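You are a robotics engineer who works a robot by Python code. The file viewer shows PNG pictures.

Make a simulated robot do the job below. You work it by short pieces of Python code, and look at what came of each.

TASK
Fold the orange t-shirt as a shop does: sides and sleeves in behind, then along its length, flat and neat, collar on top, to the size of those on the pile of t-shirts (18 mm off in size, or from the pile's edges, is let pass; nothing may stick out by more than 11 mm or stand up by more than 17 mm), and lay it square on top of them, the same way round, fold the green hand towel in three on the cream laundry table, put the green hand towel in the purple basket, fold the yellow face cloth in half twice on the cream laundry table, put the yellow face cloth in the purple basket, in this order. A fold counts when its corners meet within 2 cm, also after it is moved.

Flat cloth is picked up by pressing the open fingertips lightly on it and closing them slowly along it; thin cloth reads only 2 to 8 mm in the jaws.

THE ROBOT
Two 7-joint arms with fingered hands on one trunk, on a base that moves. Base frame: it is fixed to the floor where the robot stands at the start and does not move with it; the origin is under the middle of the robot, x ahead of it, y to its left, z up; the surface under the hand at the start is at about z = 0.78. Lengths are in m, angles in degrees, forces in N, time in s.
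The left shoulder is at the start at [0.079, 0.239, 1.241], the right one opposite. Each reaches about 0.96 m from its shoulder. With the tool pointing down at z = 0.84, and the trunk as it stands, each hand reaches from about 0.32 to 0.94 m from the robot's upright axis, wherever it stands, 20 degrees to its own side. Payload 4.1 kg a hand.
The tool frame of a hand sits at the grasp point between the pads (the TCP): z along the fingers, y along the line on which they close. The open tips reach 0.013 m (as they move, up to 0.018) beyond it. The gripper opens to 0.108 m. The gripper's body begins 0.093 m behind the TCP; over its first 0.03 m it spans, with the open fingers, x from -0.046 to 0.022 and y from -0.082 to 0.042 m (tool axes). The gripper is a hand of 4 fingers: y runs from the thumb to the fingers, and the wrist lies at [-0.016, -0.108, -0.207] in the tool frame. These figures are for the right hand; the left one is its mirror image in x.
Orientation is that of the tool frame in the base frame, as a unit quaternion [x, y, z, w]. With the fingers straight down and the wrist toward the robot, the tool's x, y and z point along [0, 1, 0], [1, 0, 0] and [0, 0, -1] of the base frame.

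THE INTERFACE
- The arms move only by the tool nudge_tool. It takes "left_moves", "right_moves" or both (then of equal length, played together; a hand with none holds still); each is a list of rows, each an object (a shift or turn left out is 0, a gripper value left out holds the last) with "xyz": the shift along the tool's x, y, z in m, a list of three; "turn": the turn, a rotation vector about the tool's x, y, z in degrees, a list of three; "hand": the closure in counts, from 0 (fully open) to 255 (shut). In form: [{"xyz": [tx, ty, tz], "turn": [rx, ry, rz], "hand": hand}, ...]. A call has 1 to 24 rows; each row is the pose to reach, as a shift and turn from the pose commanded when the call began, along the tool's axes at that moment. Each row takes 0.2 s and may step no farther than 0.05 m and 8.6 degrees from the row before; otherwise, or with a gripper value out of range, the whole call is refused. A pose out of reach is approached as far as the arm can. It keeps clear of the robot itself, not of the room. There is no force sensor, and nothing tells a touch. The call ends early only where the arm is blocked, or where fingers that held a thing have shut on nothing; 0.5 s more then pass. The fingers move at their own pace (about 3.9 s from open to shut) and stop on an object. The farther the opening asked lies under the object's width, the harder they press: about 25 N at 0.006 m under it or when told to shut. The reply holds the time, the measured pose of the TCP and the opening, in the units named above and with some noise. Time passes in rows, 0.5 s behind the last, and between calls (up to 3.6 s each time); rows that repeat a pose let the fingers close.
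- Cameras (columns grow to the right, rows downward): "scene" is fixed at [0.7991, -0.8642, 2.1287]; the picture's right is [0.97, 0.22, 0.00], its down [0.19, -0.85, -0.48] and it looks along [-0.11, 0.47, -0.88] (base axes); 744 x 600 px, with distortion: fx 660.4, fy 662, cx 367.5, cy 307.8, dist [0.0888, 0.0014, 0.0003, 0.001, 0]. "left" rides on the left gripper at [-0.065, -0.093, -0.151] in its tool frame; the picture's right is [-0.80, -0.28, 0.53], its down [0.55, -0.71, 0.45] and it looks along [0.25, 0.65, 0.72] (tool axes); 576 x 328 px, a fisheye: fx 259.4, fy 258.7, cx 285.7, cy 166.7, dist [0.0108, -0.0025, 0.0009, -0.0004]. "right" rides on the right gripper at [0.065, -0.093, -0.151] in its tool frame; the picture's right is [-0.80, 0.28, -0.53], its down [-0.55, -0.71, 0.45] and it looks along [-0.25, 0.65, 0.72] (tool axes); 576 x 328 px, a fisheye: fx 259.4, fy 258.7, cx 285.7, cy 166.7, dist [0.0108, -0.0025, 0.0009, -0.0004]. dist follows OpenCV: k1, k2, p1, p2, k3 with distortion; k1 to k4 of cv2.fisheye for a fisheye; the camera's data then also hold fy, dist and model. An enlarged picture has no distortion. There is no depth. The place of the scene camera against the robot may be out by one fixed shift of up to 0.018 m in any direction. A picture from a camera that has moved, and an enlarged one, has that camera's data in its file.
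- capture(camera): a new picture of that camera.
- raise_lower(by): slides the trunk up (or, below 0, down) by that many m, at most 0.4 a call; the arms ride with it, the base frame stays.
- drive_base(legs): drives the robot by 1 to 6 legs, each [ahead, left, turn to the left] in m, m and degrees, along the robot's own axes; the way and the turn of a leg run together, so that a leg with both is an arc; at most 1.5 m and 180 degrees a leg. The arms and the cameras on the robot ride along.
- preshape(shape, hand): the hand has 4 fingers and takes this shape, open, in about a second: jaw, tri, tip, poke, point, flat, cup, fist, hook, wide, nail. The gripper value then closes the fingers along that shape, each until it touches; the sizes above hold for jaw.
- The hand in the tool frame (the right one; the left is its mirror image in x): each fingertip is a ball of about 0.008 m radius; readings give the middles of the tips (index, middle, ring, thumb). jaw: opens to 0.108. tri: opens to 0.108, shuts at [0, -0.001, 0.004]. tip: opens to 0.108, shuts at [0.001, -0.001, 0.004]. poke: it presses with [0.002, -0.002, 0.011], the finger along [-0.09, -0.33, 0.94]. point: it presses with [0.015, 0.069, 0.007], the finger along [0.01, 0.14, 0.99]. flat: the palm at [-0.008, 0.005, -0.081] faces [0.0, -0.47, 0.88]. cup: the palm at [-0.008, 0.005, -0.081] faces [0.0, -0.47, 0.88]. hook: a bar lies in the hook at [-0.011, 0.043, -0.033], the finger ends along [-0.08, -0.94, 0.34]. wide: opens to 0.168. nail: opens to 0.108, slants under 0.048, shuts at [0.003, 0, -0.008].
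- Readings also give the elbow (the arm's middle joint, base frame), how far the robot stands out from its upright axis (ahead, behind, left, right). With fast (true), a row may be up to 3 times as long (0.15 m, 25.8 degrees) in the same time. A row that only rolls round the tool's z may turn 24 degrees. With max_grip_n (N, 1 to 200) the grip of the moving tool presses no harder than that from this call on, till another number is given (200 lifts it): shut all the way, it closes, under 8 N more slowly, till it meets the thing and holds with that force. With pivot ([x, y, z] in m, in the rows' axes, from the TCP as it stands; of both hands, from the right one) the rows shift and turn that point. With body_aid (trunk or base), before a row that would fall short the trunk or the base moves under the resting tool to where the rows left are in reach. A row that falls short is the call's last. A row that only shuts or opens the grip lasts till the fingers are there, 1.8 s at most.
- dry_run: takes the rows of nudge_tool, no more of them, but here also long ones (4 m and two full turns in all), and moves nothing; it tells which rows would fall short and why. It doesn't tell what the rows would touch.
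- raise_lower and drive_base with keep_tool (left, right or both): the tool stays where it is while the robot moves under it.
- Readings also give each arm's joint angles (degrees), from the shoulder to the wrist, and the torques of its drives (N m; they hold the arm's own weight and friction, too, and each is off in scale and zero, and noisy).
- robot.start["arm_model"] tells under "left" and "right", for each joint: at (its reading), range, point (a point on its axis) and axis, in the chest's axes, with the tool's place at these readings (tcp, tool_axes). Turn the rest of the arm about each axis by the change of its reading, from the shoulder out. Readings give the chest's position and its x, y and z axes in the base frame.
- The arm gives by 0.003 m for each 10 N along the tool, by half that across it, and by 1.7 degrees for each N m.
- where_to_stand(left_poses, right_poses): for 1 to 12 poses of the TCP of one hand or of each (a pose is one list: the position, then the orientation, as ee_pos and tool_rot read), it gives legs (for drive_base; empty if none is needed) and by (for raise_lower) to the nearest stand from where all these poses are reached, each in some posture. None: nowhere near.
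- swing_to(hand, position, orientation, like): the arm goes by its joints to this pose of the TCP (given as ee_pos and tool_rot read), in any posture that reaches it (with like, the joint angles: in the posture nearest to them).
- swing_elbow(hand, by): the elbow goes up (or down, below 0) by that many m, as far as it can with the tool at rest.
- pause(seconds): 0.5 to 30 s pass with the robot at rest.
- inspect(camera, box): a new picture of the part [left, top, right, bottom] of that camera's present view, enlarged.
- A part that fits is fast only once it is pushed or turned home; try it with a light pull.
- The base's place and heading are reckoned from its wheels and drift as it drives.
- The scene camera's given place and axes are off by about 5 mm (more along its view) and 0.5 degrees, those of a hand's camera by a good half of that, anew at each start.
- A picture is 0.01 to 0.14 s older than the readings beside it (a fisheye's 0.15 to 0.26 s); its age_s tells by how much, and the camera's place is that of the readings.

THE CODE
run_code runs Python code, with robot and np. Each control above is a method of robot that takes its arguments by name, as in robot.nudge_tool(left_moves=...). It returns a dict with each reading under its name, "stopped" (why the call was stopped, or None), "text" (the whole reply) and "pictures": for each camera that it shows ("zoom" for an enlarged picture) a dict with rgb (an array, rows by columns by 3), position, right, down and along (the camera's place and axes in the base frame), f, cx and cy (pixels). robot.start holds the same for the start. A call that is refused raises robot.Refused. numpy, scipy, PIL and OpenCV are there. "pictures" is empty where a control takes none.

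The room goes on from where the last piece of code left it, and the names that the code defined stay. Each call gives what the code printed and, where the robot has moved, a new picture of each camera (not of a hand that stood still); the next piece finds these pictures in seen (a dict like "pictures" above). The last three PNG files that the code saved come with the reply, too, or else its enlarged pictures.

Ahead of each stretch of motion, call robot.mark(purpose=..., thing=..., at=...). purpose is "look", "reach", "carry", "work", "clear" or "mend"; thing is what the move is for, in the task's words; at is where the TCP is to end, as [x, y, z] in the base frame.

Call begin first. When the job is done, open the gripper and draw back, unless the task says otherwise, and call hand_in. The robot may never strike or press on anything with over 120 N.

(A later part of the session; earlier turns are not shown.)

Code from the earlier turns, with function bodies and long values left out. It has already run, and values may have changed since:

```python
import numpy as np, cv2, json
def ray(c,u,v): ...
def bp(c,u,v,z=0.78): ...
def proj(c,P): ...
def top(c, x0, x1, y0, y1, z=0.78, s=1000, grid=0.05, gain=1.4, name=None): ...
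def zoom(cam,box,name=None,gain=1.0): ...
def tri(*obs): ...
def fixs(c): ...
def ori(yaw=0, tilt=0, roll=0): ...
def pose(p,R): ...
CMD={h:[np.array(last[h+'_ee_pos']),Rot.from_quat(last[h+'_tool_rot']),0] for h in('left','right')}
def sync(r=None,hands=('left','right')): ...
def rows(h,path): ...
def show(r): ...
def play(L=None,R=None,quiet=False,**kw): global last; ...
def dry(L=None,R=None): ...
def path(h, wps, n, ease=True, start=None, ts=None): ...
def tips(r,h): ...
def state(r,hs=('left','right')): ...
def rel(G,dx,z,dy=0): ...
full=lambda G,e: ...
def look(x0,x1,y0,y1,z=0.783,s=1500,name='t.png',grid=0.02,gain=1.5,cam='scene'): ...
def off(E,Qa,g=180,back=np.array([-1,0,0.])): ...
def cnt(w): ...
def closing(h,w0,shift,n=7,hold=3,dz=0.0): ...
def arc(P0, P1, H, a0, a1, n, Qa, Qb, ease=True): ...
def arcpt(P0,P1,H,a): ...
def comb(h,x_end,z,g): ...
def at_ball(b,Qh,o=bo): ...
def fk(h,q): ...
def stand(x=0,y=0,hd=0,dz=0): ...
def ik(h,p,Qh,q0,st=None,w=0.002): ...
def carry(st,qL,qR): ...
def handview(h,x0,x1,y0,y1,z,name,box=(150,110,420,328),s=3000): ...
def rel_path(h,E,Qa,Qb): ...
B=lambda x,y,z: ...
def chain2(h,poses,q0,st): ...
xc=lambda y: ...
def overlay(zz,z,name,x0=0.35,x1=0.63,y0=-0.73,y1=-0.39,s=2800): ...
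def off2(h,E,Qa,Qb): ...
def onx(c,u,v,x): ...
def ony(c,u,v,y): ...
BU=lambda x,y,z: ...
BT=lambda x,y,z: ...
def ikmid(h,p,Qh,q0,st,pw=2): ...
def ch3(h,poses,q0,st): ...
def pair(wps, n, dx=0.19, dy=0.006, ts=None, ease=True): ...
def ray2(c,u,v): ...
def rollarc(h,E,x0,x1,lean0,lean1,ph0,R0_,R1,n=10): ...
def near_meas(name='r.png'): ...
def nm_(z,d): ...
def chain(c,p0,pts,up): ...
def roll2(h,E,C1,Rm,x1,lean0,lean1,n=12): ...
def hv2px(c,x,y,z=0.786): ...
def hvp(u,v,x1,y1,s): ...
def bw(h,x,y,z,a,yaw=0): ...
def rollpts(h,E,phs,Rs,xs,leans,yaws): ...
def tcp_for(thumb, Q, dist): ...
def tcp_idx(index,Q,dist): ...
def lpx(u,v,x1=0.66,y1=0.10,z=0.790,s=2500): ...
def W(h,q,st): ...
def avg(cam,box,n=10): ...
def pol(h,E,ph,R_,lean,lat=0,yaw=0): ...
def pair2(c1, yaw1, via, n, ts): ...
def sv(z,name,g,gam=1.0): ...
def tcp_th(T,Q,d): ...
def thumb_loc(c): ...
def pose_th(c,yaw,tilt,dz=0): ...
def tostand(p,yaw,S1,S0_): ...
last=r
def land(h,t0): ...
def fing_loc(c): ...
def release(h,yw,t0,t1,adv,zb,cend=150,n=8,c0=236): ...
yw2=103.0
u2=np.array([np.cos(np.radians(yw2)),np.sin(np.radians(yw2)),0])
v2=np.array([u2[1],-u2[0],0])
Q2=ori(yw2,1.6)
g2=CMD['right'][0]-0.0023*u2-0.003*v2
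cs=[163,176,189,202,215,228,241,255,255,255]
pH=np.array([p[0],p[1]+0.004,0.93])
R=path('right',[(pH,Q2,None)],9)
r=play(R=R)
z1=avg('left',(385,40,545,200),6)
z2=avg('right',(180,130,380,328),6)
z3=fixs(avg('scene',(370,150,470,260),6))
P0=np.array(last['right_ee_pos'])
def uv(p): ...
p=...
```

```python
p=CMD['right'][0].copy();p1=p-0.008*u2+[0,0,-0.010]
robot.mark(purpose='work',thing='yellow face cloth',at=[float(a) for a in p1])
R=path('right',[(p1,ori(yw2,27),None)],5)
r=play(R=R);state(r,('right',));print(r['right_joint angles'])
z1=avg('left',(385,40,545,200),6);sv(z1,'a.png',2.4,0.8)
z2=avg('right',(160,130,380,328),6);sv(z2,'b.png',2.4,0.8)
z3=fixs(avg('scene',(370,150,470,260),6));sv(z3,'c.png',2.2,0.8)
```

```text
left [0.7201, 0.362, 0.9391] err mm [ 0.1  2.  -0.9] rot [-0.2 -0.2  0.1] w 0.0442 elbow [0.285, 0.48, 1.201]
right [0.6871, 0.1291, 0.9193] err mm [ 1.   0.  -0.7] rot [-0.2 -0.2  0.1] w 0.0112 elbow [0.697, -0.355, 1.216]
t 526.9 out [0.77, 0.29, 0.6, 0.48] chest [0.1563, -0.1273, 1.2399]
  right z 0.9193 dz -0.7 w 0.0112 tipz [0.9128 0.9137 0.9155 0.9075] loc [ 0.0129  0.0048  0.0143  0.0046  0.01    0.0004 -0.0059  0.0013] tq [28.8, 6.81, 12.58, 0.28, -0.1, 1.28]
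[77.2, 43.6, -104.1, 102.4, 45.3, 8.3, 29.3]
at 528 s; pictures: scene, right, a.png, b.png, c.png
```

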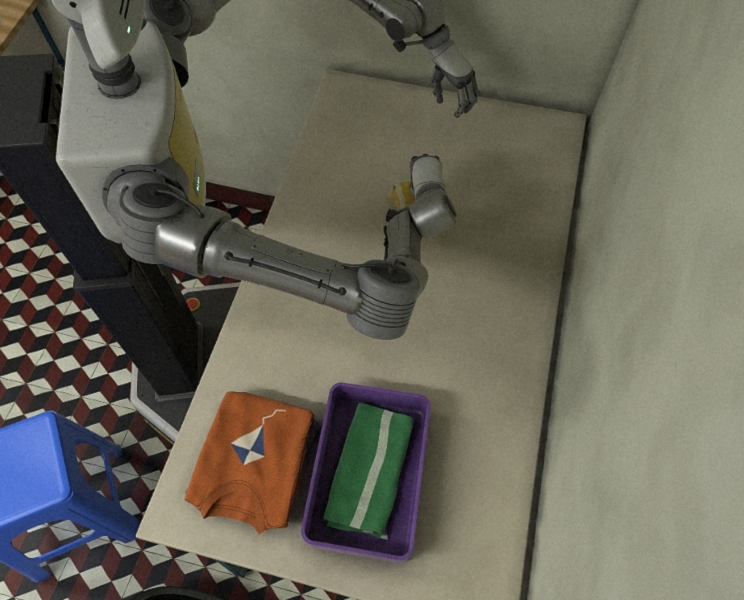

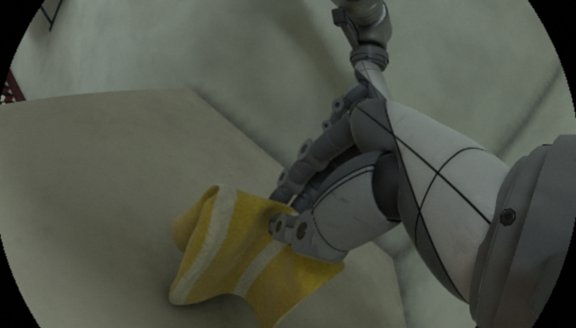

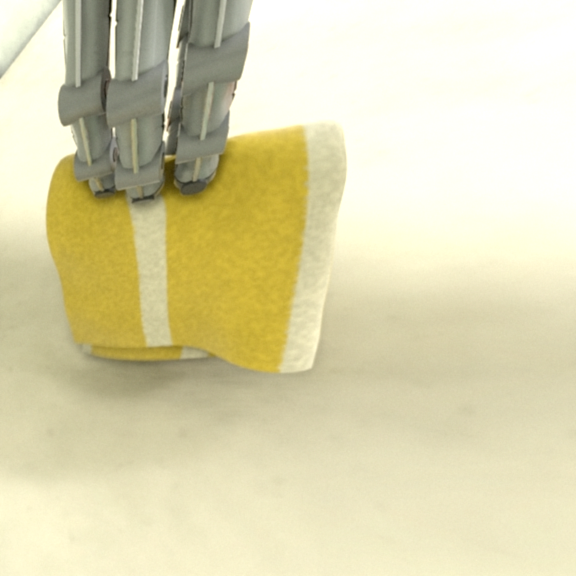

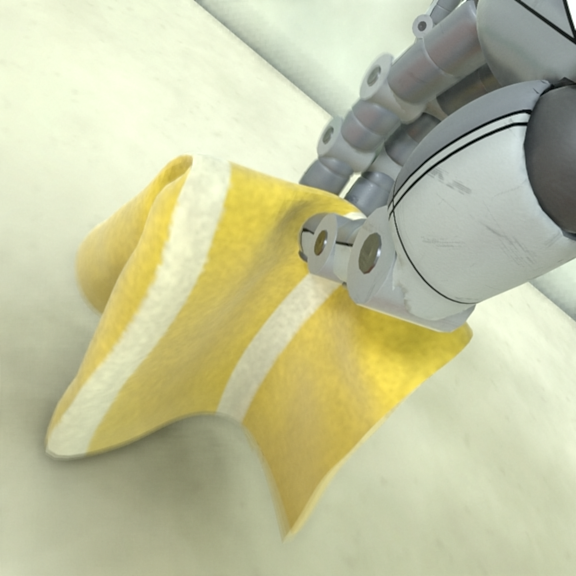

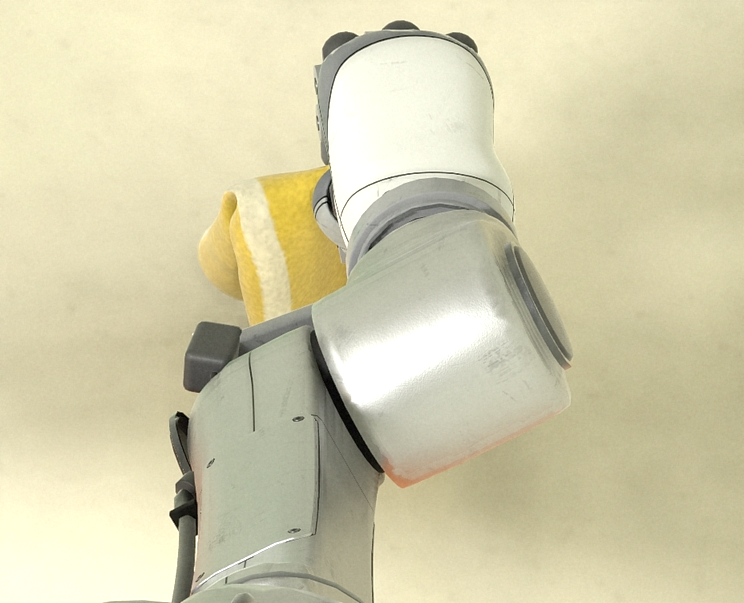

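```python
P0=np.array(last['right_ee_pos'])
cf=tri((z2,471,335),(z1,55,165));print('crest free',uv(cf[0]),cf[1])
ct=tri((z2,190,156),(z1,335,124));print('crest tube',uv(ct[0]),ct[1])
for nm,(a,b) in {'near tube':(52,455),'near T':(287,540),'near stripe':(243,422)}.items():
    print(nm,[uv(bp(z2,a,b,zz)).tolist() for zz in(0.785,0.795,0.805,0.82,0.835)])
for nm,(a,b) in {'far tube':(313,370),'far T':(75,342),'far B':(84,352),'far stripe':(146,346)}.items():
    print(nm,[uv(bp(z1,a,b,zz)).tolist() for zz in(0.79,0.80,0.815,0.83)])
print(tri((z2,100,312),(z1,313,370)),uv(tri((z2,100,312),(z1,313,370))[0]))
```

```text
crest free [-0.014  0.06   0.92 ] [0. 0.]
crest tube [-0.004 -0.049  0.915] [0.0024 0.0024]
near tube [[-0.023, -0.028, 0.785], [-0.028, -0.03, 0.795], [-0.034, -0.032, 0.805], [-0.043, -0.034, 0.82], [-0.051, -0.037, 0.835]]
near T [[-0.017, 0.078, 0.785], [-0.023, 0.072, 0.795], [-0.029, 0.066, 0.805], [-0.038, 0.056, 0.82], [-0.047, 0.047, 0.835]]
near stripe [[0.024, 0.048, 0.785], [0.016, 0.043, 0.795], [0.008, 0.038, 0.805], [-0.003, 0.03, 0.82], [-0.015, 0.023, 0.835]]
far tube [[0.029, -0.065, 0.79], [0.036, -0.064, 0.8], [0.046, -0.063, 0.815], [0.057, -0.061, 0.83]]
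far T [[0.013, 0.059, 0.79], [0.02, 0.056, 0.8], [0.032, 0.051, 0.815], [0.043, 0.047, 0.83]]
far B [[0.022, 0.051, 0.79], [0.029, 0.048, 0.8], [0.04, 0.044, 0.815], [0.051, 0.039, 0.83]]
far stripe [[0.015, 0.014, 0.79], [0.023, 0.012, 0.8], [0.034, 0.01, 0.815], [0.045, 0.008, 0.83]]
(array([0.6292, 0.1496, 0.7984]), array([0.0128, 0.0128])) [ 0.033 -0.052  0.798]
at 528 s; pictures: none, as the robot has not moved
```

```python
p=CMD['right'][0].copy()
wp=[(0.02,0.905),(0.05,0.893),(0.085,0.875),(0.12,0.85),(0.15,0.825),(0.175,0.809)]
R=path('right',[(np.r_[(p-s*u2)[:2],zz],ori(yw2,27),None) for s,zz in wp],15)
d=robot.dry_run(right_moves=rows('right',R));print(d['text'][:300])
if 'every row is in reach' in d['text']:
    robot.mark(purpose='work',thing='yellow face cloth',at=[float(a) for a in R[-1][0]])
    r=play(R=R);state(r,('right',));print(r['right_joint angles'])
    z1=avg('left',(400,10,520,130),6);sv(z1,'a.png',2.4,0.8)
    z2=avg('right',(160,100,380,300),6);sv(z2,'b.png',2.4,0.8)
    z3=fixs(avg('scene',(390,220,480,310),6));sv(z3,'c.png',2.2,0.8)
```

```text
every row is in reach
right fingertips at the last pose, as now bent (base frame): [[0.714, -0.03, 0.811], [0.732, -0.024, 0.811], [0.751, -0.027, 0.812], [0.725, -0.046, 0.805]]
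left [0.7203, 0.3616, 0.9392] err mm [ 0.3  1.6 -0.8] rot [-0.2 -0.2  0.1] w 0.0442 elbow [0.286, 0.48, 1.201]
right [0.7257, -0.0403, 0.8083] err mm [ 0.2  1.1 -0.7] rot [-0.2 -0.1  0.2] w 0.0112 elbow [0.674, -0.443, 1.186]
t 533.0 out [0.77, 0.29, 0.6, 0.56] chest [0.1562, -0.1278, 1.2399]
  right z 0.8083 dz -0.7 w 0.0112 tipz [0.8016 0.8025 0.804  0.7965] loc [ 0.0124  0.0048  0.0147  0.005   0.0091  0.0005 -0.0059  0.0013] tq [26.44, 9.6, 9.63, 0.67, 0.11, 1.06]
[68.1, 53.8, -116.0, 94.5, 36.8, 29.1, 24.4]
at 533 s; pictures: scene, right, a.png, b.png, c.png
```

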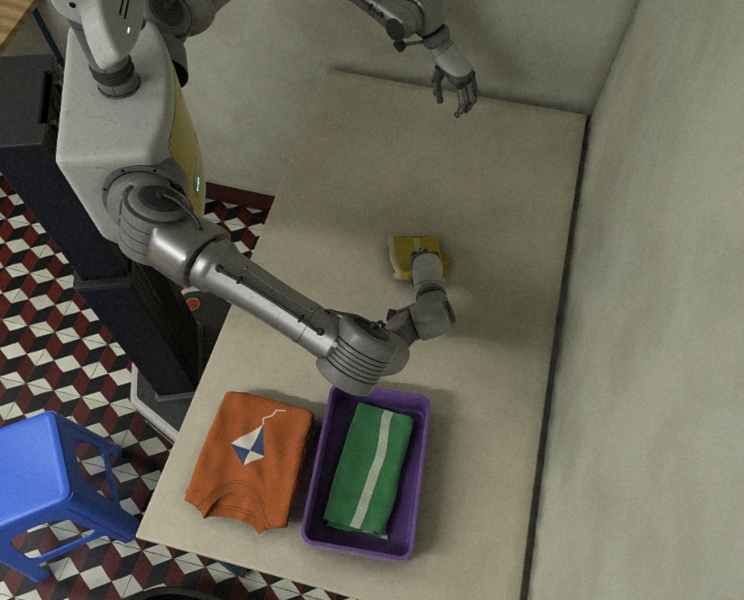

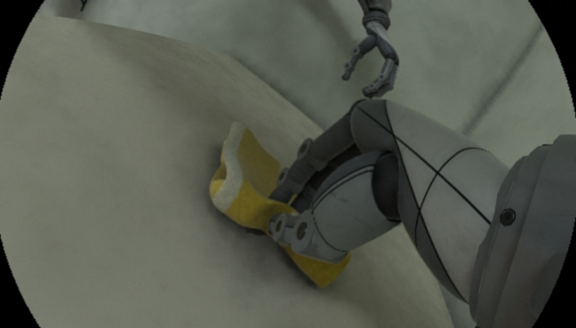

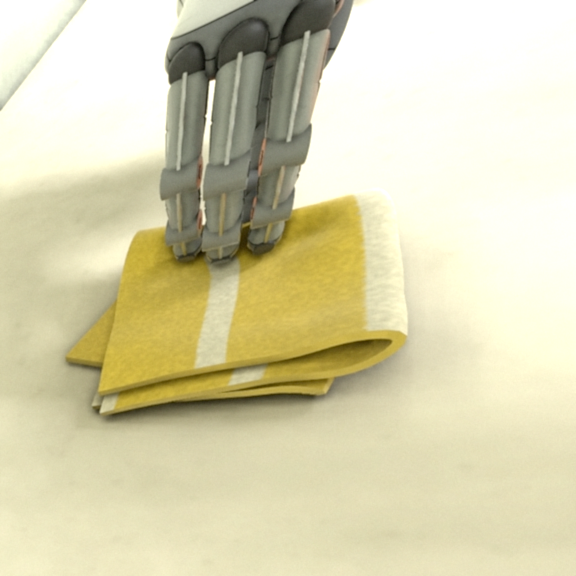

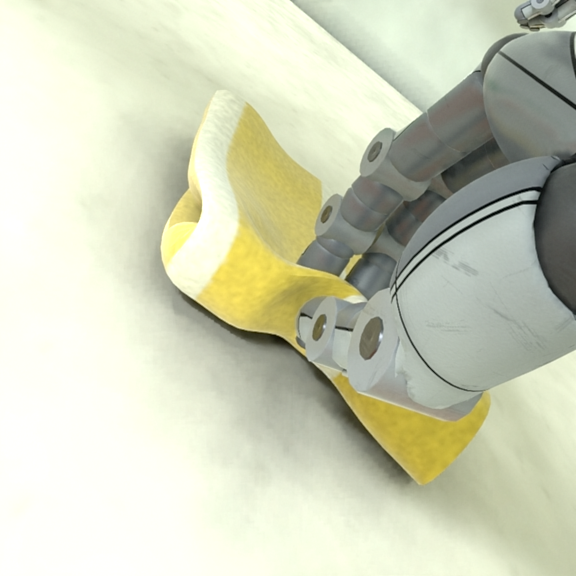

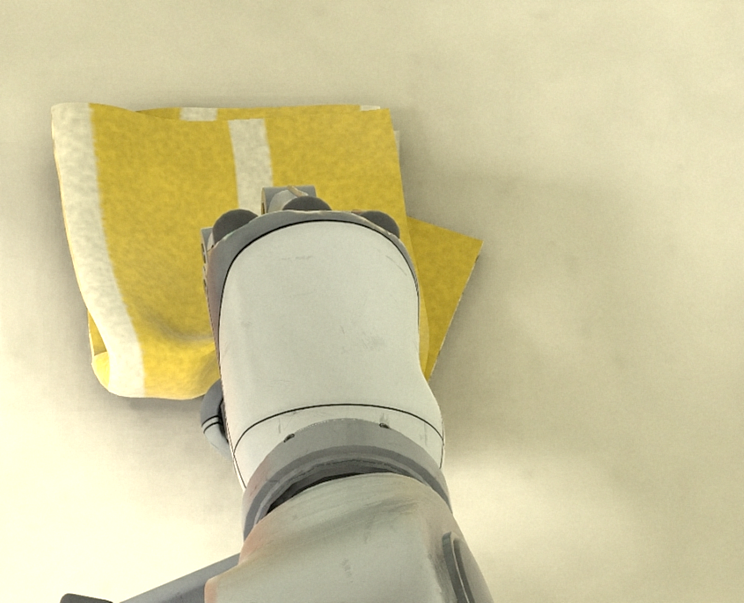

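```python
P0=np.array(last['right_ee_pos'])
for nm,o in {'T_R':((z1,67,357),(z3,482,241)),'T_L':((z1,99,391),(z3,390,109)),'B_L':((z1,100,412),(z3,379,106)),'B_R':((z1,92,406),(z3,398,131)),'toptube':((z1,406,335),(z3,52,105),(z2,218,92)),'crest free':((z2,489,398),(z1,135,235)),'crest tube':((z2,180,280),(z3,100,388))}.items():
    p,e=tri(*o);print(nm,uv(p),np.round(e,4))
print('bot tube',uv(bp(z1,327,390,0.784)),'ruck',[uv(bp(z2,422,484,zz)) for zz in(0.783,0.79)])
z4=avg('left',(405,55,500,115),10);sv(z4,'a.png',2.4,0.8)
```

```text
T_R [0.061 0.087 0.783] [0.0001 0.0001]
T_L [0.11  0.055 0.796] [0.0002 0.0002]
B_L [0.118 0.053 0.787] [0.0007 0.0007]
B_R [0.109 0.06  0.784] [0.0006 0.0006]
toptube [ 0.104 -0.067  0.808] [0.0013 0.0013 0.001 ]
crest free [-0.008  0.06   0.816] [0.0005 0.0005]
crest tube [-0.009 -0.049  0.795] [0.0041 0.0041]
bot tube [ 0.111 -0.045  0.784] ruck [array([-0.021,  0.058,  0.783]), array([-0.029,  0.051,  0.79 ])]
at 533 s; pictures: a.png
```

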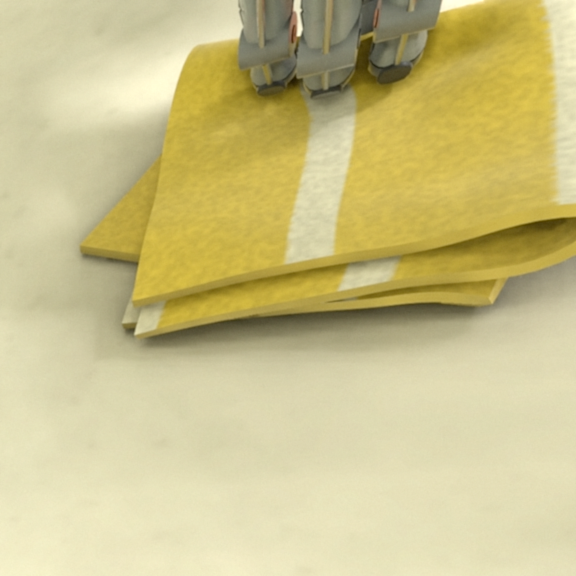

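```python
def B(u_,v_,z_): return np.r_[(P0+u_*u2+v_*v2)[:2],z_]
QT=ori(-55,12);cT=60
tl=thumb_loc(cT)*[-1,1,1]
pT=at_ball(B(0.058,0.083,0.784+0.008+0.028),QT,tl);print(pT)
L=path('left',[(np.array([0.79,0.10,0.885]),ori(-48,9),cT),(pT,QT,cT)],14)
d=robot.dry_run(left_moves=rows('left',L));print(d['text'][:300])
if 'every row is in reach' in d['text']:
    robot.mark(purpose='mend',thing='yellow face cloth',at=[float(a) for a in pT])
    r=play(L=L);state(r);print(r['left_joint angles'])
    print([uv(t) for t in tips(r,'left')])
    zl=handview('left',0.64,0.86,-0.08,0.14,0.784,'a.png',box=(200,120,520,328),s=3600)
    z=look(0.64,0.86,-0.08,0.14,z=0.784,s=3600,name='b.png',gain=1.8)
```

```text
[ 0.8164 -0.0067  0.8323]
every row is in reach
left fingertips at the last pose, as now bent (base frame): [[0.827, -0.035, 0.835], [0.842, -0.024, 0.835], [0.857, -0.013, 0.839], [0.803, 0.02, 0.823]]
left [0.8178, -0.0059, 0.8318] err mm [ 1.4  0.8 -0.5] rot [ 0.1  0.1 -0. ] w 0.0829 elbow [0.454, 0.3, 1.087]
right [0.7261, -0.0414, 0.8082] err mm [ 0.6  0.  -0.8] rot [-0.2 -0.1  0.2] w 0.0112 elbow [0.674, -0.443, 1.186]
t 536.3 out [0.72, 0.29, 0.37, 0.56] chest [0.1572, -0.1295, 1.2394]
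  left z 0.8318 dz -0.5 w 0.0829 tipz [0.8298 0.83   0.8345 0.8113] loc [ 0.0489  0.0042  0.0492  0.004   0.0481 -0.0008 -0.0488  0.0025] tq [24.81, 5.81, 8.63, 2.74, -0.71, 1.12]
  right z 0.8082 dz -0.8 w 0.0112 tipz [0.8015 0.8024 0.8039 0.7964] loc [ 0.0124  0.0048  0.0147  0.005   0.0091  0.0005 -0.0059  0.0013] tq [25.7, 8.89, 9.84, 0.38, 0.1, 1.0]
[61.4, 23.9, -72.4, 80.6, 76.1, -33.3, -13.6]
[array([-0.036,  0.108,  0.838]), array([-0.029,  0.125,  0.838]), array([-0.02 ,  0.142,  0.842]), array([0.059, 0.085, 0.819])]
at 536 s; pictures: scene, left, a.png, b.png
```

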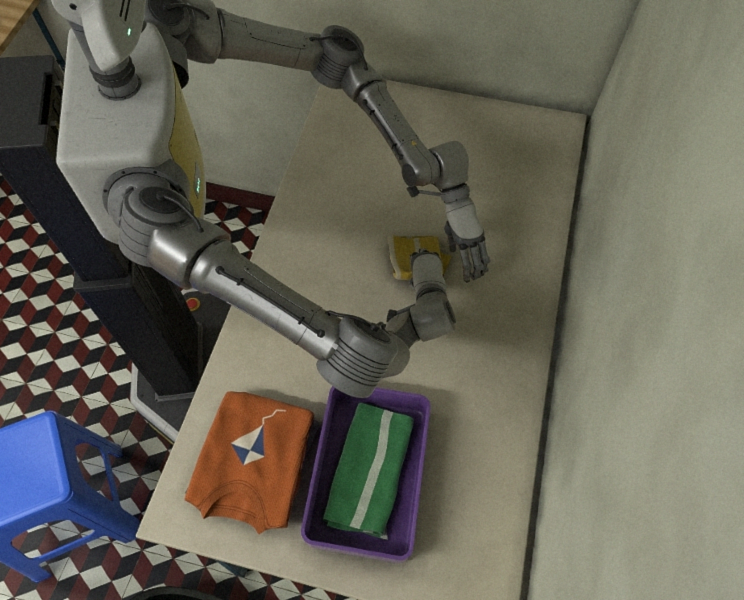

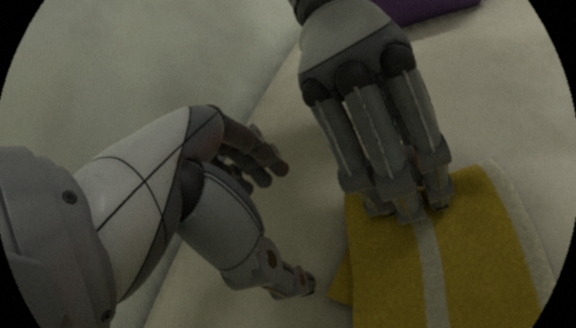

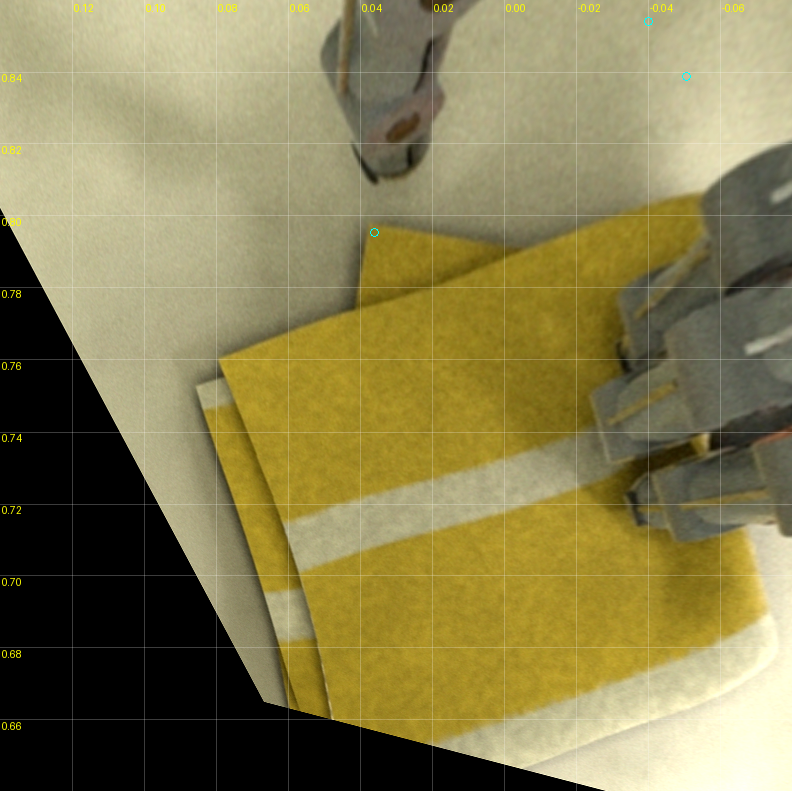

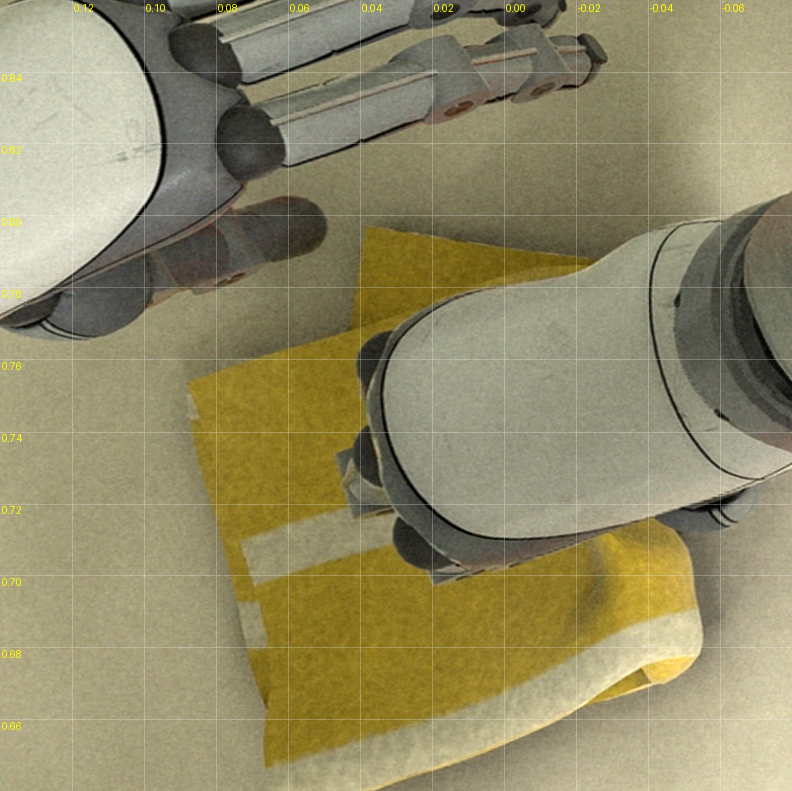

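```python
t0=tips(last,'left')[3];off=CMD['left'][0]-t0
def TP(u_,v_,zb): return (B(u_,v_,zb+0.008)+off,QT,None)
L=[TP(0.0575,0.0835,0.797),TP(0.0570,0.0832,0.787),TP(0.0570,0.0830,0.7822),TP(0.0570,0.0830,0.7820)]
L+=[TP(a,b,0.7820) for a,b in[(0.062,0.0828),(0.070,0.0820),(0.079,0.080),(0.088,0.077),(0.095,0.073),(0.099,0.069)]]
robot.mark(purpose='mend',thing='yellow face cloth',at=[float(a) for a in L[-1][0]])
r=play(L=L);state(r,('left',));print(uv(tips(r,'left')[3]))
z1=avg('left',(270,190,480,328),6);sv(z1,'a.png',2.6,0.8)
z=look(0.62,0.86,-0.08,0.14,z=0.784,s=3400,name='b.png',gain=1.8)
z2=avg('right',(160,80,380,300),6);sv(z2,'c.png',2.4,0.8)
```

```text
left [0.7935, 0.0286, 0.8041] err mm [ 1.7 -0.3  1.1] rot [ 0.2 -0.  -0. ] w 0.0813 elbow [0.43, 0.326, 1.076]
right [0.7262, -0.0411, 0.8081] err mm [ 0.7  0.3 -0.9] rot [-0.1 -0.1  0.2] w 0.0112 elbow [0.674, -0.443, 1.186]
t 538.8 out [0.71, 0.29, 0.4, 0.56] chest [0.1566, -0.1293, 1.2392]
  left z 0.8041 dz 1.1 w 0.0813 tipz [0.802  0.8023 0.8068 0.7843] loc [ 0.0489  0.0042  0.0492  0.004   0.0481 -0.0008 -0.0495  0.0017] tq [22.29, 7.32, 7.09, 1.63, -0.69, 0.36]
[0.099 0.069 0.792]
at 539 s; pictures: scene, left, a.png, b.png, c.png
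```

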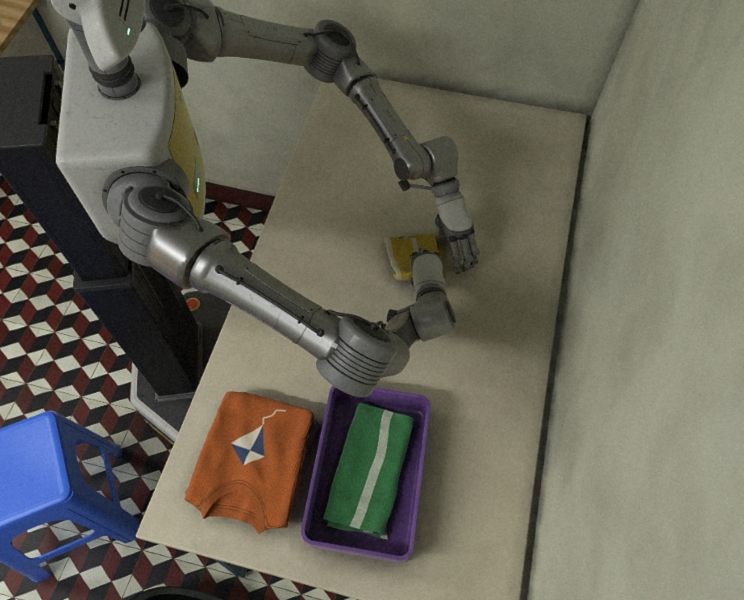

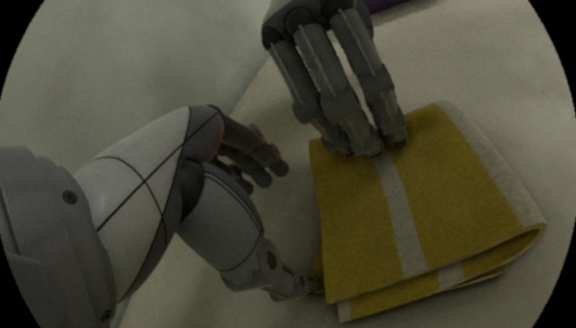

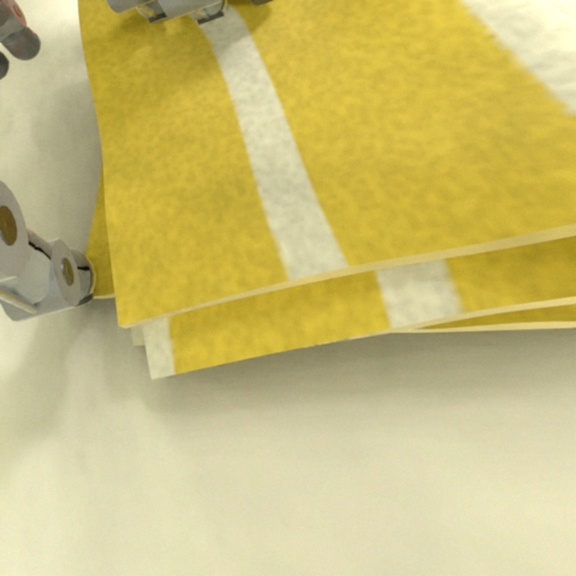

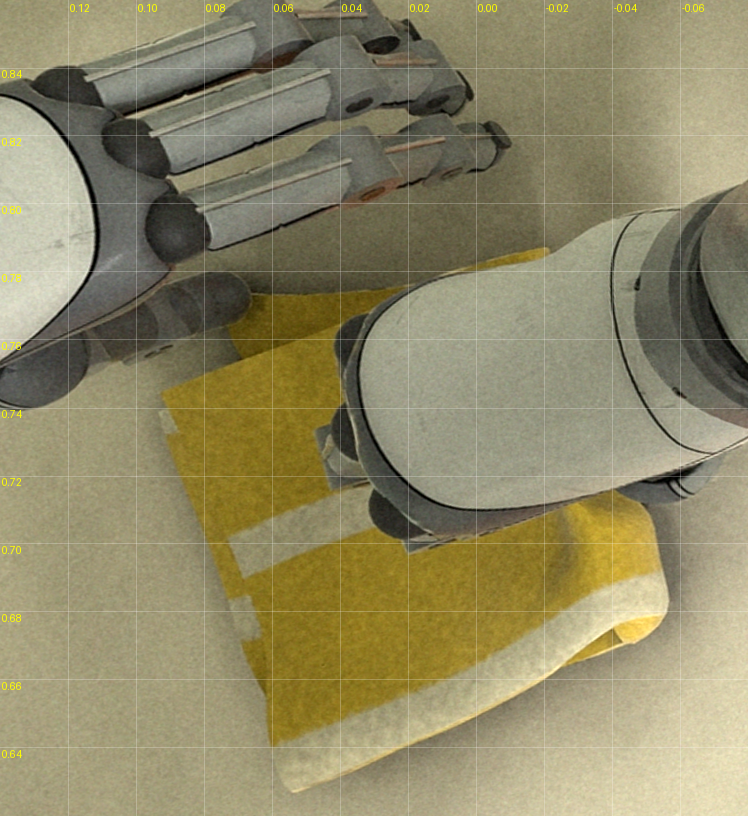

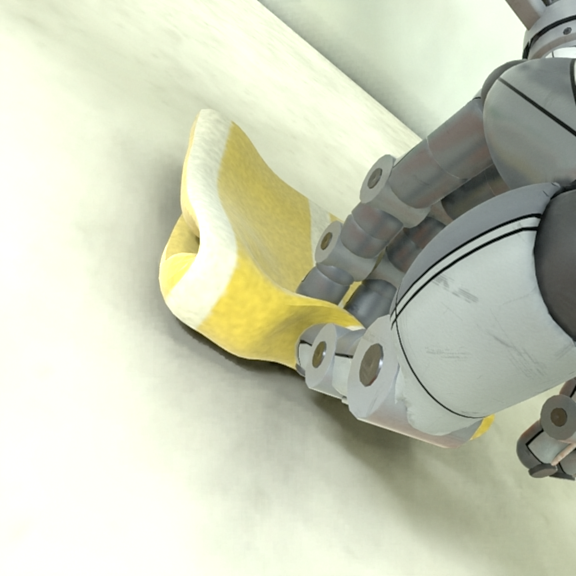

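```python
L=[TP(a,b,0.7820) for a,b in[(0.1015,0.0655),(0.1045,0.061),(0.107,0.0565),(0.109,0.052),(0.1105,0.048)]]
robot.mark(purpose='mend',thing='yellow face cloth',at=[float(a) for a in L[-1][0]])
r=play(L=L);state(r,('left',));print(uv(tips(r,'left')[3]))
z1=avg('left',(270,190,480,328),6);sv(z1,'a.png',2.6,0.8)
z=look(0.60,0.84,-0.08,0.14,z=0.784,s=3400,name='b.png',gain=1.8)
z3=fixs(avg('scene',(375,215,465,295),6));sv(z3,'c.png',2.2,0.8)
```

```text
left [0.7695, 0.0356, 0.804] err mm [0.8 0.2 1. ] rot [ 0.2 -0.  -0. ] w 0.0838 elbow [0.412, 0.344, 1.07]
right [0.7262, -0.041, 0.8081] err mm [ 0.7  0.4 -0.9] rot [-0.2 -0.1  0.2] w 0.0112 elbow [0.674, -0.442, 1.186]
t 540.3 out [0.69, 0.29, 0.42, 0.56] chest [0.1565, -0.1291, 1.2392]
  left z 0.804 dz 1.0 w 0.0838 tipz [0.8019 0.8022 0.8067 0.7822] loc [ 0.0489  0.0042  0.0492  0.004   0.0481 -0.0008 -0.0492  0.0038] tq [21.96, 6.85, 7.24, 2.4, -0.54, 0.43]
[0.11  0.048 0.79 ]
at 540 s; pictures: scene, left, a.png, b.png, c.png
```

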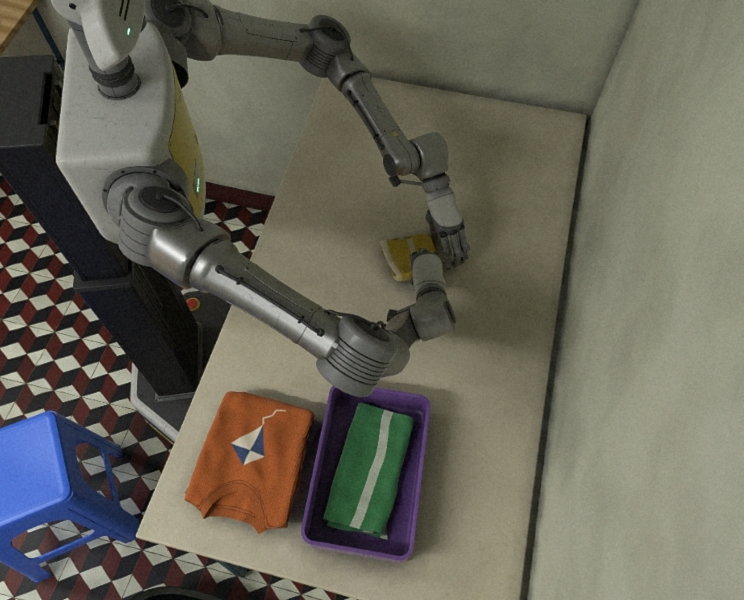

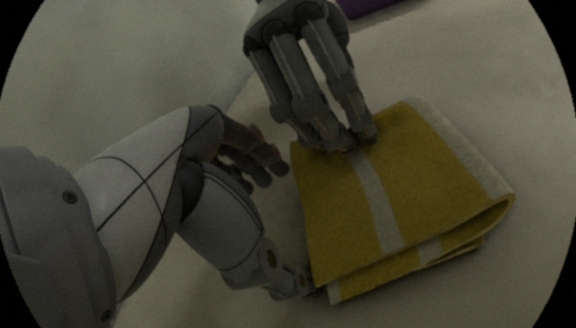

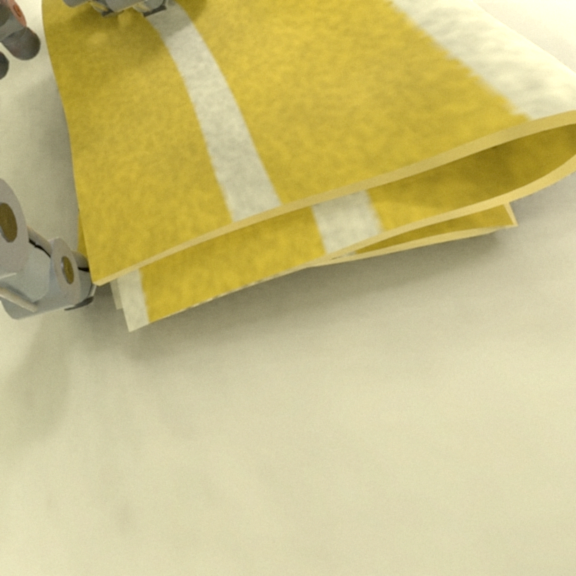

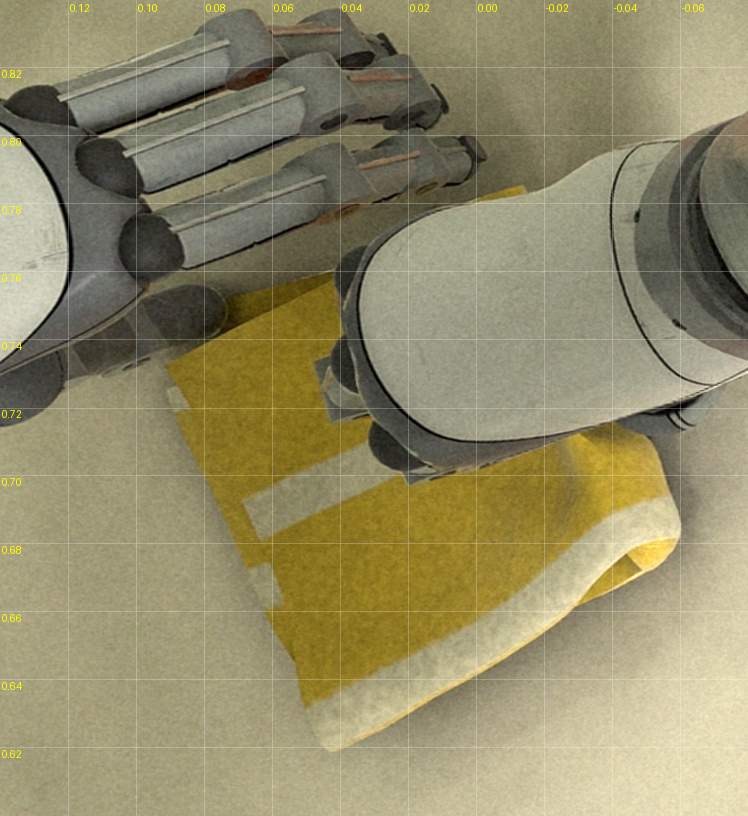

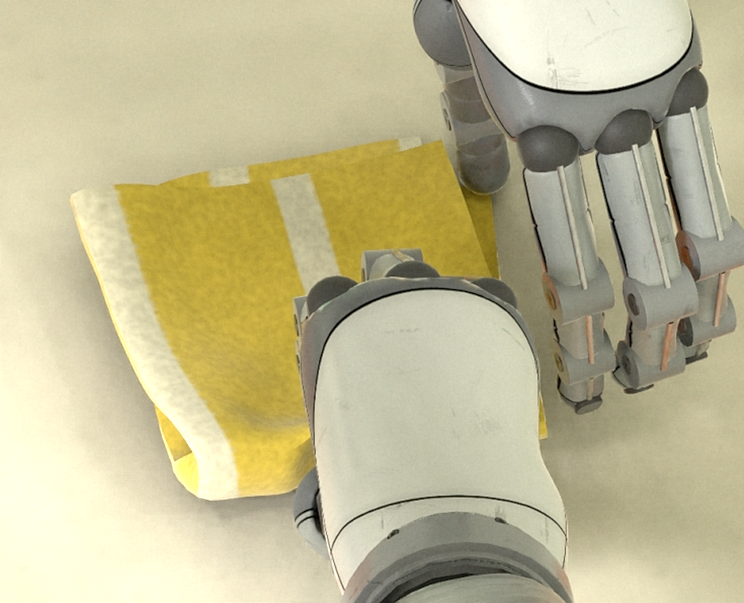

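```python
for nm,o in {'T_L':((z1,95,281),(z3,443,140)),'B_L':((z1,129,330),(z3,419,137))}.items():
    p,e=tri(*o);print(nm,uv(p),np.round(e,4))
print('B_R',uv(bp(z1,116,308,0.785)),'bot tube',uv(bp(z1,517,224,0.784)),'T edge',uv(bp(z3,495,195,0.784)),uv(bp(z3,499,270,0.784)))
z4=avg('left',(295,262,355,312),10);sv(z4,'a.png',3,0.8)
z5=fixs(avg('scene',(418,226,446,254),10));sv(z5,'b.png',2.6,0.8)
z6=avg('right',(160,60,420,320),6);sv(z6,'c.png',2.4,0.8)
```

```text
T_L [0.115 0.034 0.8  ] [0.0009 0.0009]
B_L [0.124 0.028 0.788] [0.0003 0.0003]
B_R [0.118 0.034 0.785] bot tube [ 0.1   -0.065  0.784] T edge [0.105 0.053 0.784] [0.075 0.052 0.784]
at 540 s; pictures: a.png, b.png, c.png
```

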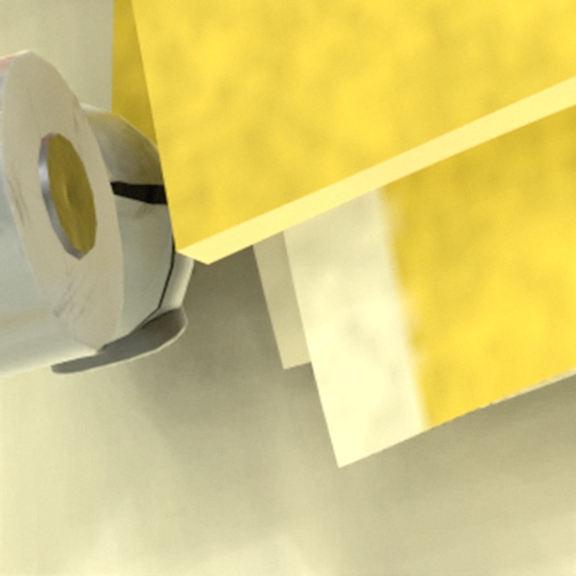

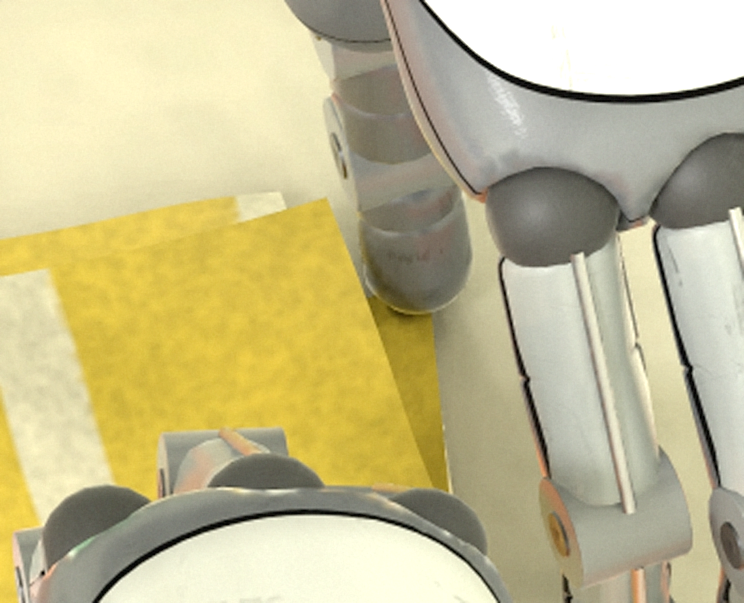

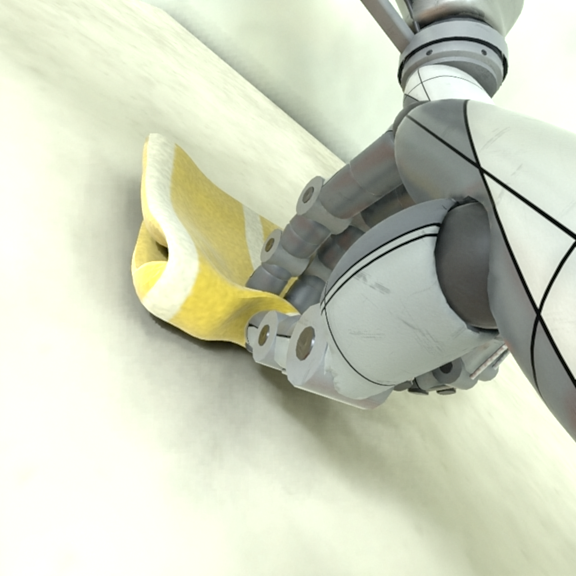

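```python
p=CMD['right'][0].copy()
robot.mark(purpose='mend',thing='yellow face cloth',at=[float(a) for a in p])
R=path('right',[(p+[0,0,0.002],ori(yw2-22,27),None)],5)
r=play(R=R);state(r);print(r['right_joint angles'])
z1=avg('left',(270,190,520,328),6);sv(z1,'a.png',2.6,0.8)
z3=fixs(avg('scene',(375,215,465,295),6));sv(z3,'b.png',2.2,0.8)
z6=avg('right',(160,60,420,320),6);sv(z6,'c.png',2.4,0.8)
```

```text
left [0.7697, 0.0361, 0.8034] err mm [1.  0.7 0.4] rot [0.2 0.1 0.1] w 0.081 elbow [0.412, 0.344, 1.071]
right [0.7264, -0.0415, 0.8104] err mm [ 0.9 -0.1 -0.6] rot [-0.2  0.2 -0. ] w 0.0109 elbow [0.58, -0.528, 1.061]
t 542.0 out [0.69, 0.29, 0.42, 0.59] chest [0.1561, -0.1293, 1.24]
  left z 0.8034 dz 0.4 w 0.081 tipz [0.8013 0.8015 0.806  0.7835] loc [ 0.0489  0.0042  0.0492  0.004   0.0481 -0.0008 -0.0493  0.0019] tq [22.88, 7.26, 7.82, 2.11, -0.77, 0.65]
  right z 0.8104 dz -0.6 w 0.0109 tipz [0.805  0.8045 0.8063 0.7984] loc [ 0.0114  0.0029  0.0147  0.005   0.0086 -0.0001 -0.007   0.0009] tq [18.98, 11.11, 11.41, 4.0, -0.41, 1.14]
[33.8, 55.6, -69.3, 109.5, 42.5, -7.8, 10.6]
at 542 s; pictures: scene, right, a.png, b.png, c.png
```

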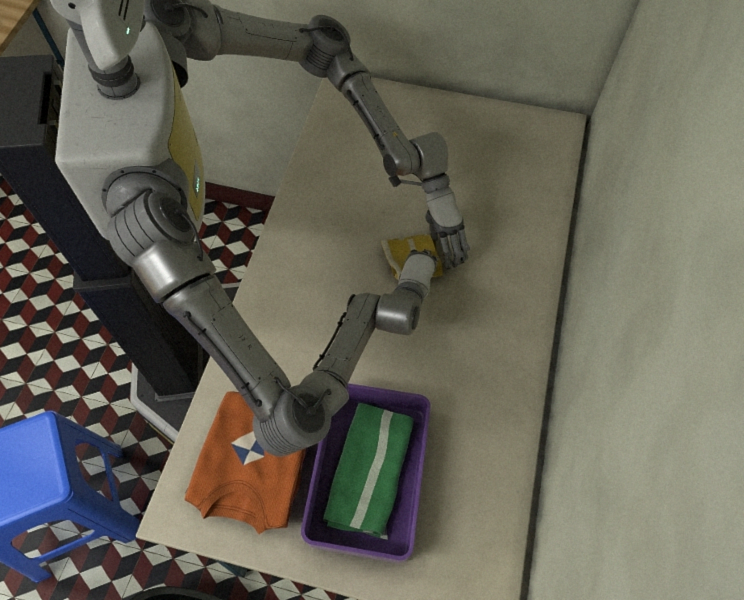

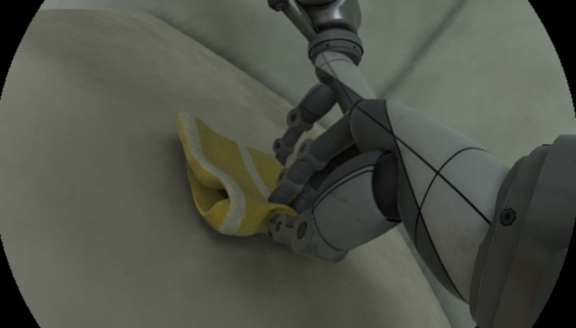

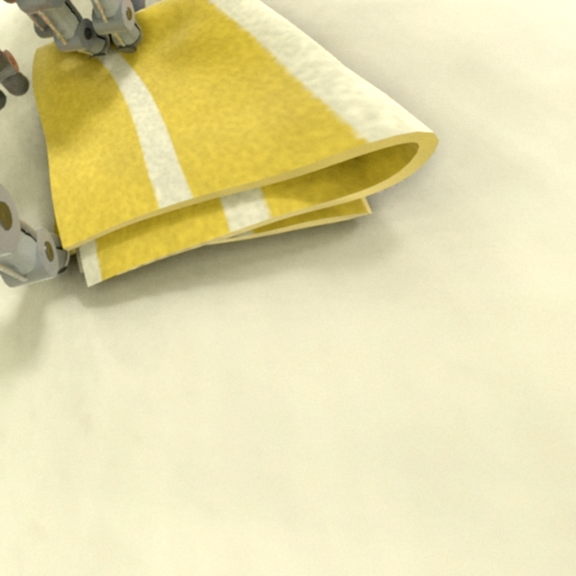

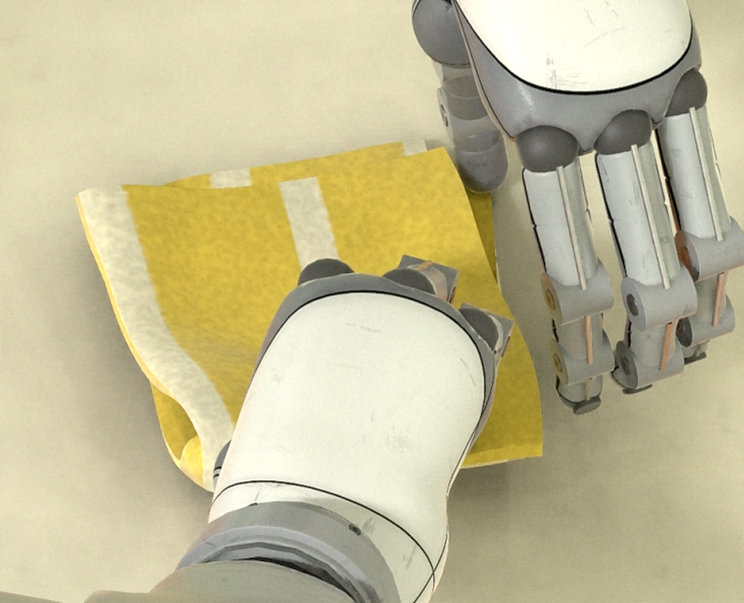

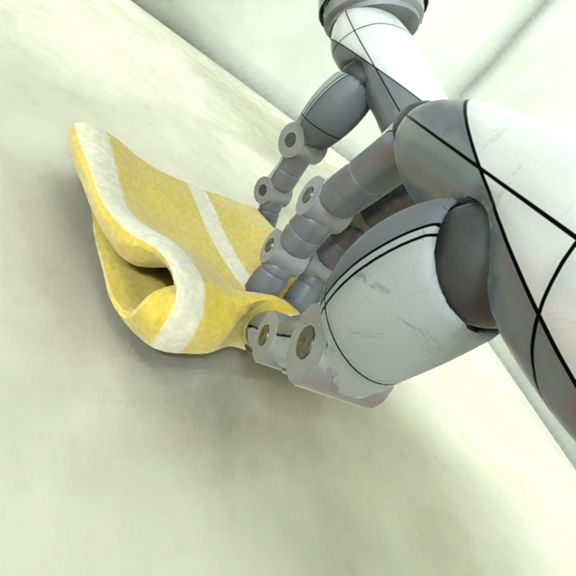

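```python
pl=CMD['left'][0].copy();pr=CMD['right'][0].copy()
n=16
L=path('left',[(pl+0.008*v2+[0,0,0.02],QT,None),(pl+0.06*v2+0.06*u2+[0,0,0.075],ori(-55,8),None),(np.array([0.81,0.24,0.90]),ori(-55,4),None),(np.array([0.80,0.37,0.91]),ori(-52,2),None)],n,ts=[0.1,0.32,0.62,1.0])
R=path('right',[(pr+[0,0,0.002],ori(yw2-14,26),None),(B(0.02,-0.005,0.85),ori(yw2,17),None),(B(0.075,-0.015,0.905),ori(yw2,7),None),(B(0.19,-0.01,0.93),ori(yw2,2),None)],n,ts=[0.16,0.42,0.68,1.0])
print([round(float(np.linalg.norm(a[0]-b[0])),3) for a,b in zip(L,R)])
d=robot.dry_run(left_moves=rows('left',L),right_moves=rows('right',R));print(d['text'][:300])
if 'every row is in reach' in d['text']:
    robot.mark(purpose='mend',thing='yellow face cloth',at=[float(a) for a in R[-1][0]])
    r=play(L,R);state(r,('right',));print(r['right_joint angles'])
    z1=avg('left',(370,40,576,260),6);sv(z1,'a.png',2.4,0.8)
    z2=avg('right',(150,130,380,328),6);sv(z2,'b.png',2.4,0.8)
    z3=fixs(avg('scene',(370,150,470,260),6));sv(z3,'c.png',2.2,0.8)
```

```text
[0.09, 0.093, 0.103, 0.129, 0.159, 0.18, 0.201, 0.224, 0.243, 0.256, 0.266, 0.27, 0.271, 0.269, 0.265, 0.261]
every row is in reach
left fingertips at the last pose, as now bent (base frame): [[0.823, 0.327, 0.907], [0.838, 0.339, 0.907], [0.852, 0.35, 0.911], [0.774, 0.414, 0.906]]
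right fingertips at the last pose, as now bent (base frame): [[0.662, 0.153, 0.926], [0.68, 0.161, 0.925], [0.698, 0.158, 0.92
left [0.8003, 0.3723, 0.9091] err mm [ 0.3  2.3 -0.9] rot [-0.  -0.1 -0. ] w 0.081 elbow [0.404, 0.404, 1.172]
right [0.6736, 0.1442, 0.9288] err mm [ 0.4  1.6 -1.2] rot [-0.3  0.2 -0. ] w 0.007 elbow [0.67, -0.214, 1.37]
t 546.5 out [0.84, 0.29, 0.49, 0.32] chest [0.1569, -0.1267, 1.2389]
  right z 0.9288 dz -1.2 w 0.007 tipz [0.9168 0.9171 0.9212 0.9177] loc [ 0.0097  0.0043  0.0118  0.004   0.0059 -0.0003 -0.0086  0.0028] tq [29.34, 8.76, 9.2, -3.14, 0.01, 0.72]
[107.0, 28.9, -128.7, 102.9, 59.3, 3.9, 42.3]
at 548 s; pictures: scene, right, left, a.png, b.png, c.png
```

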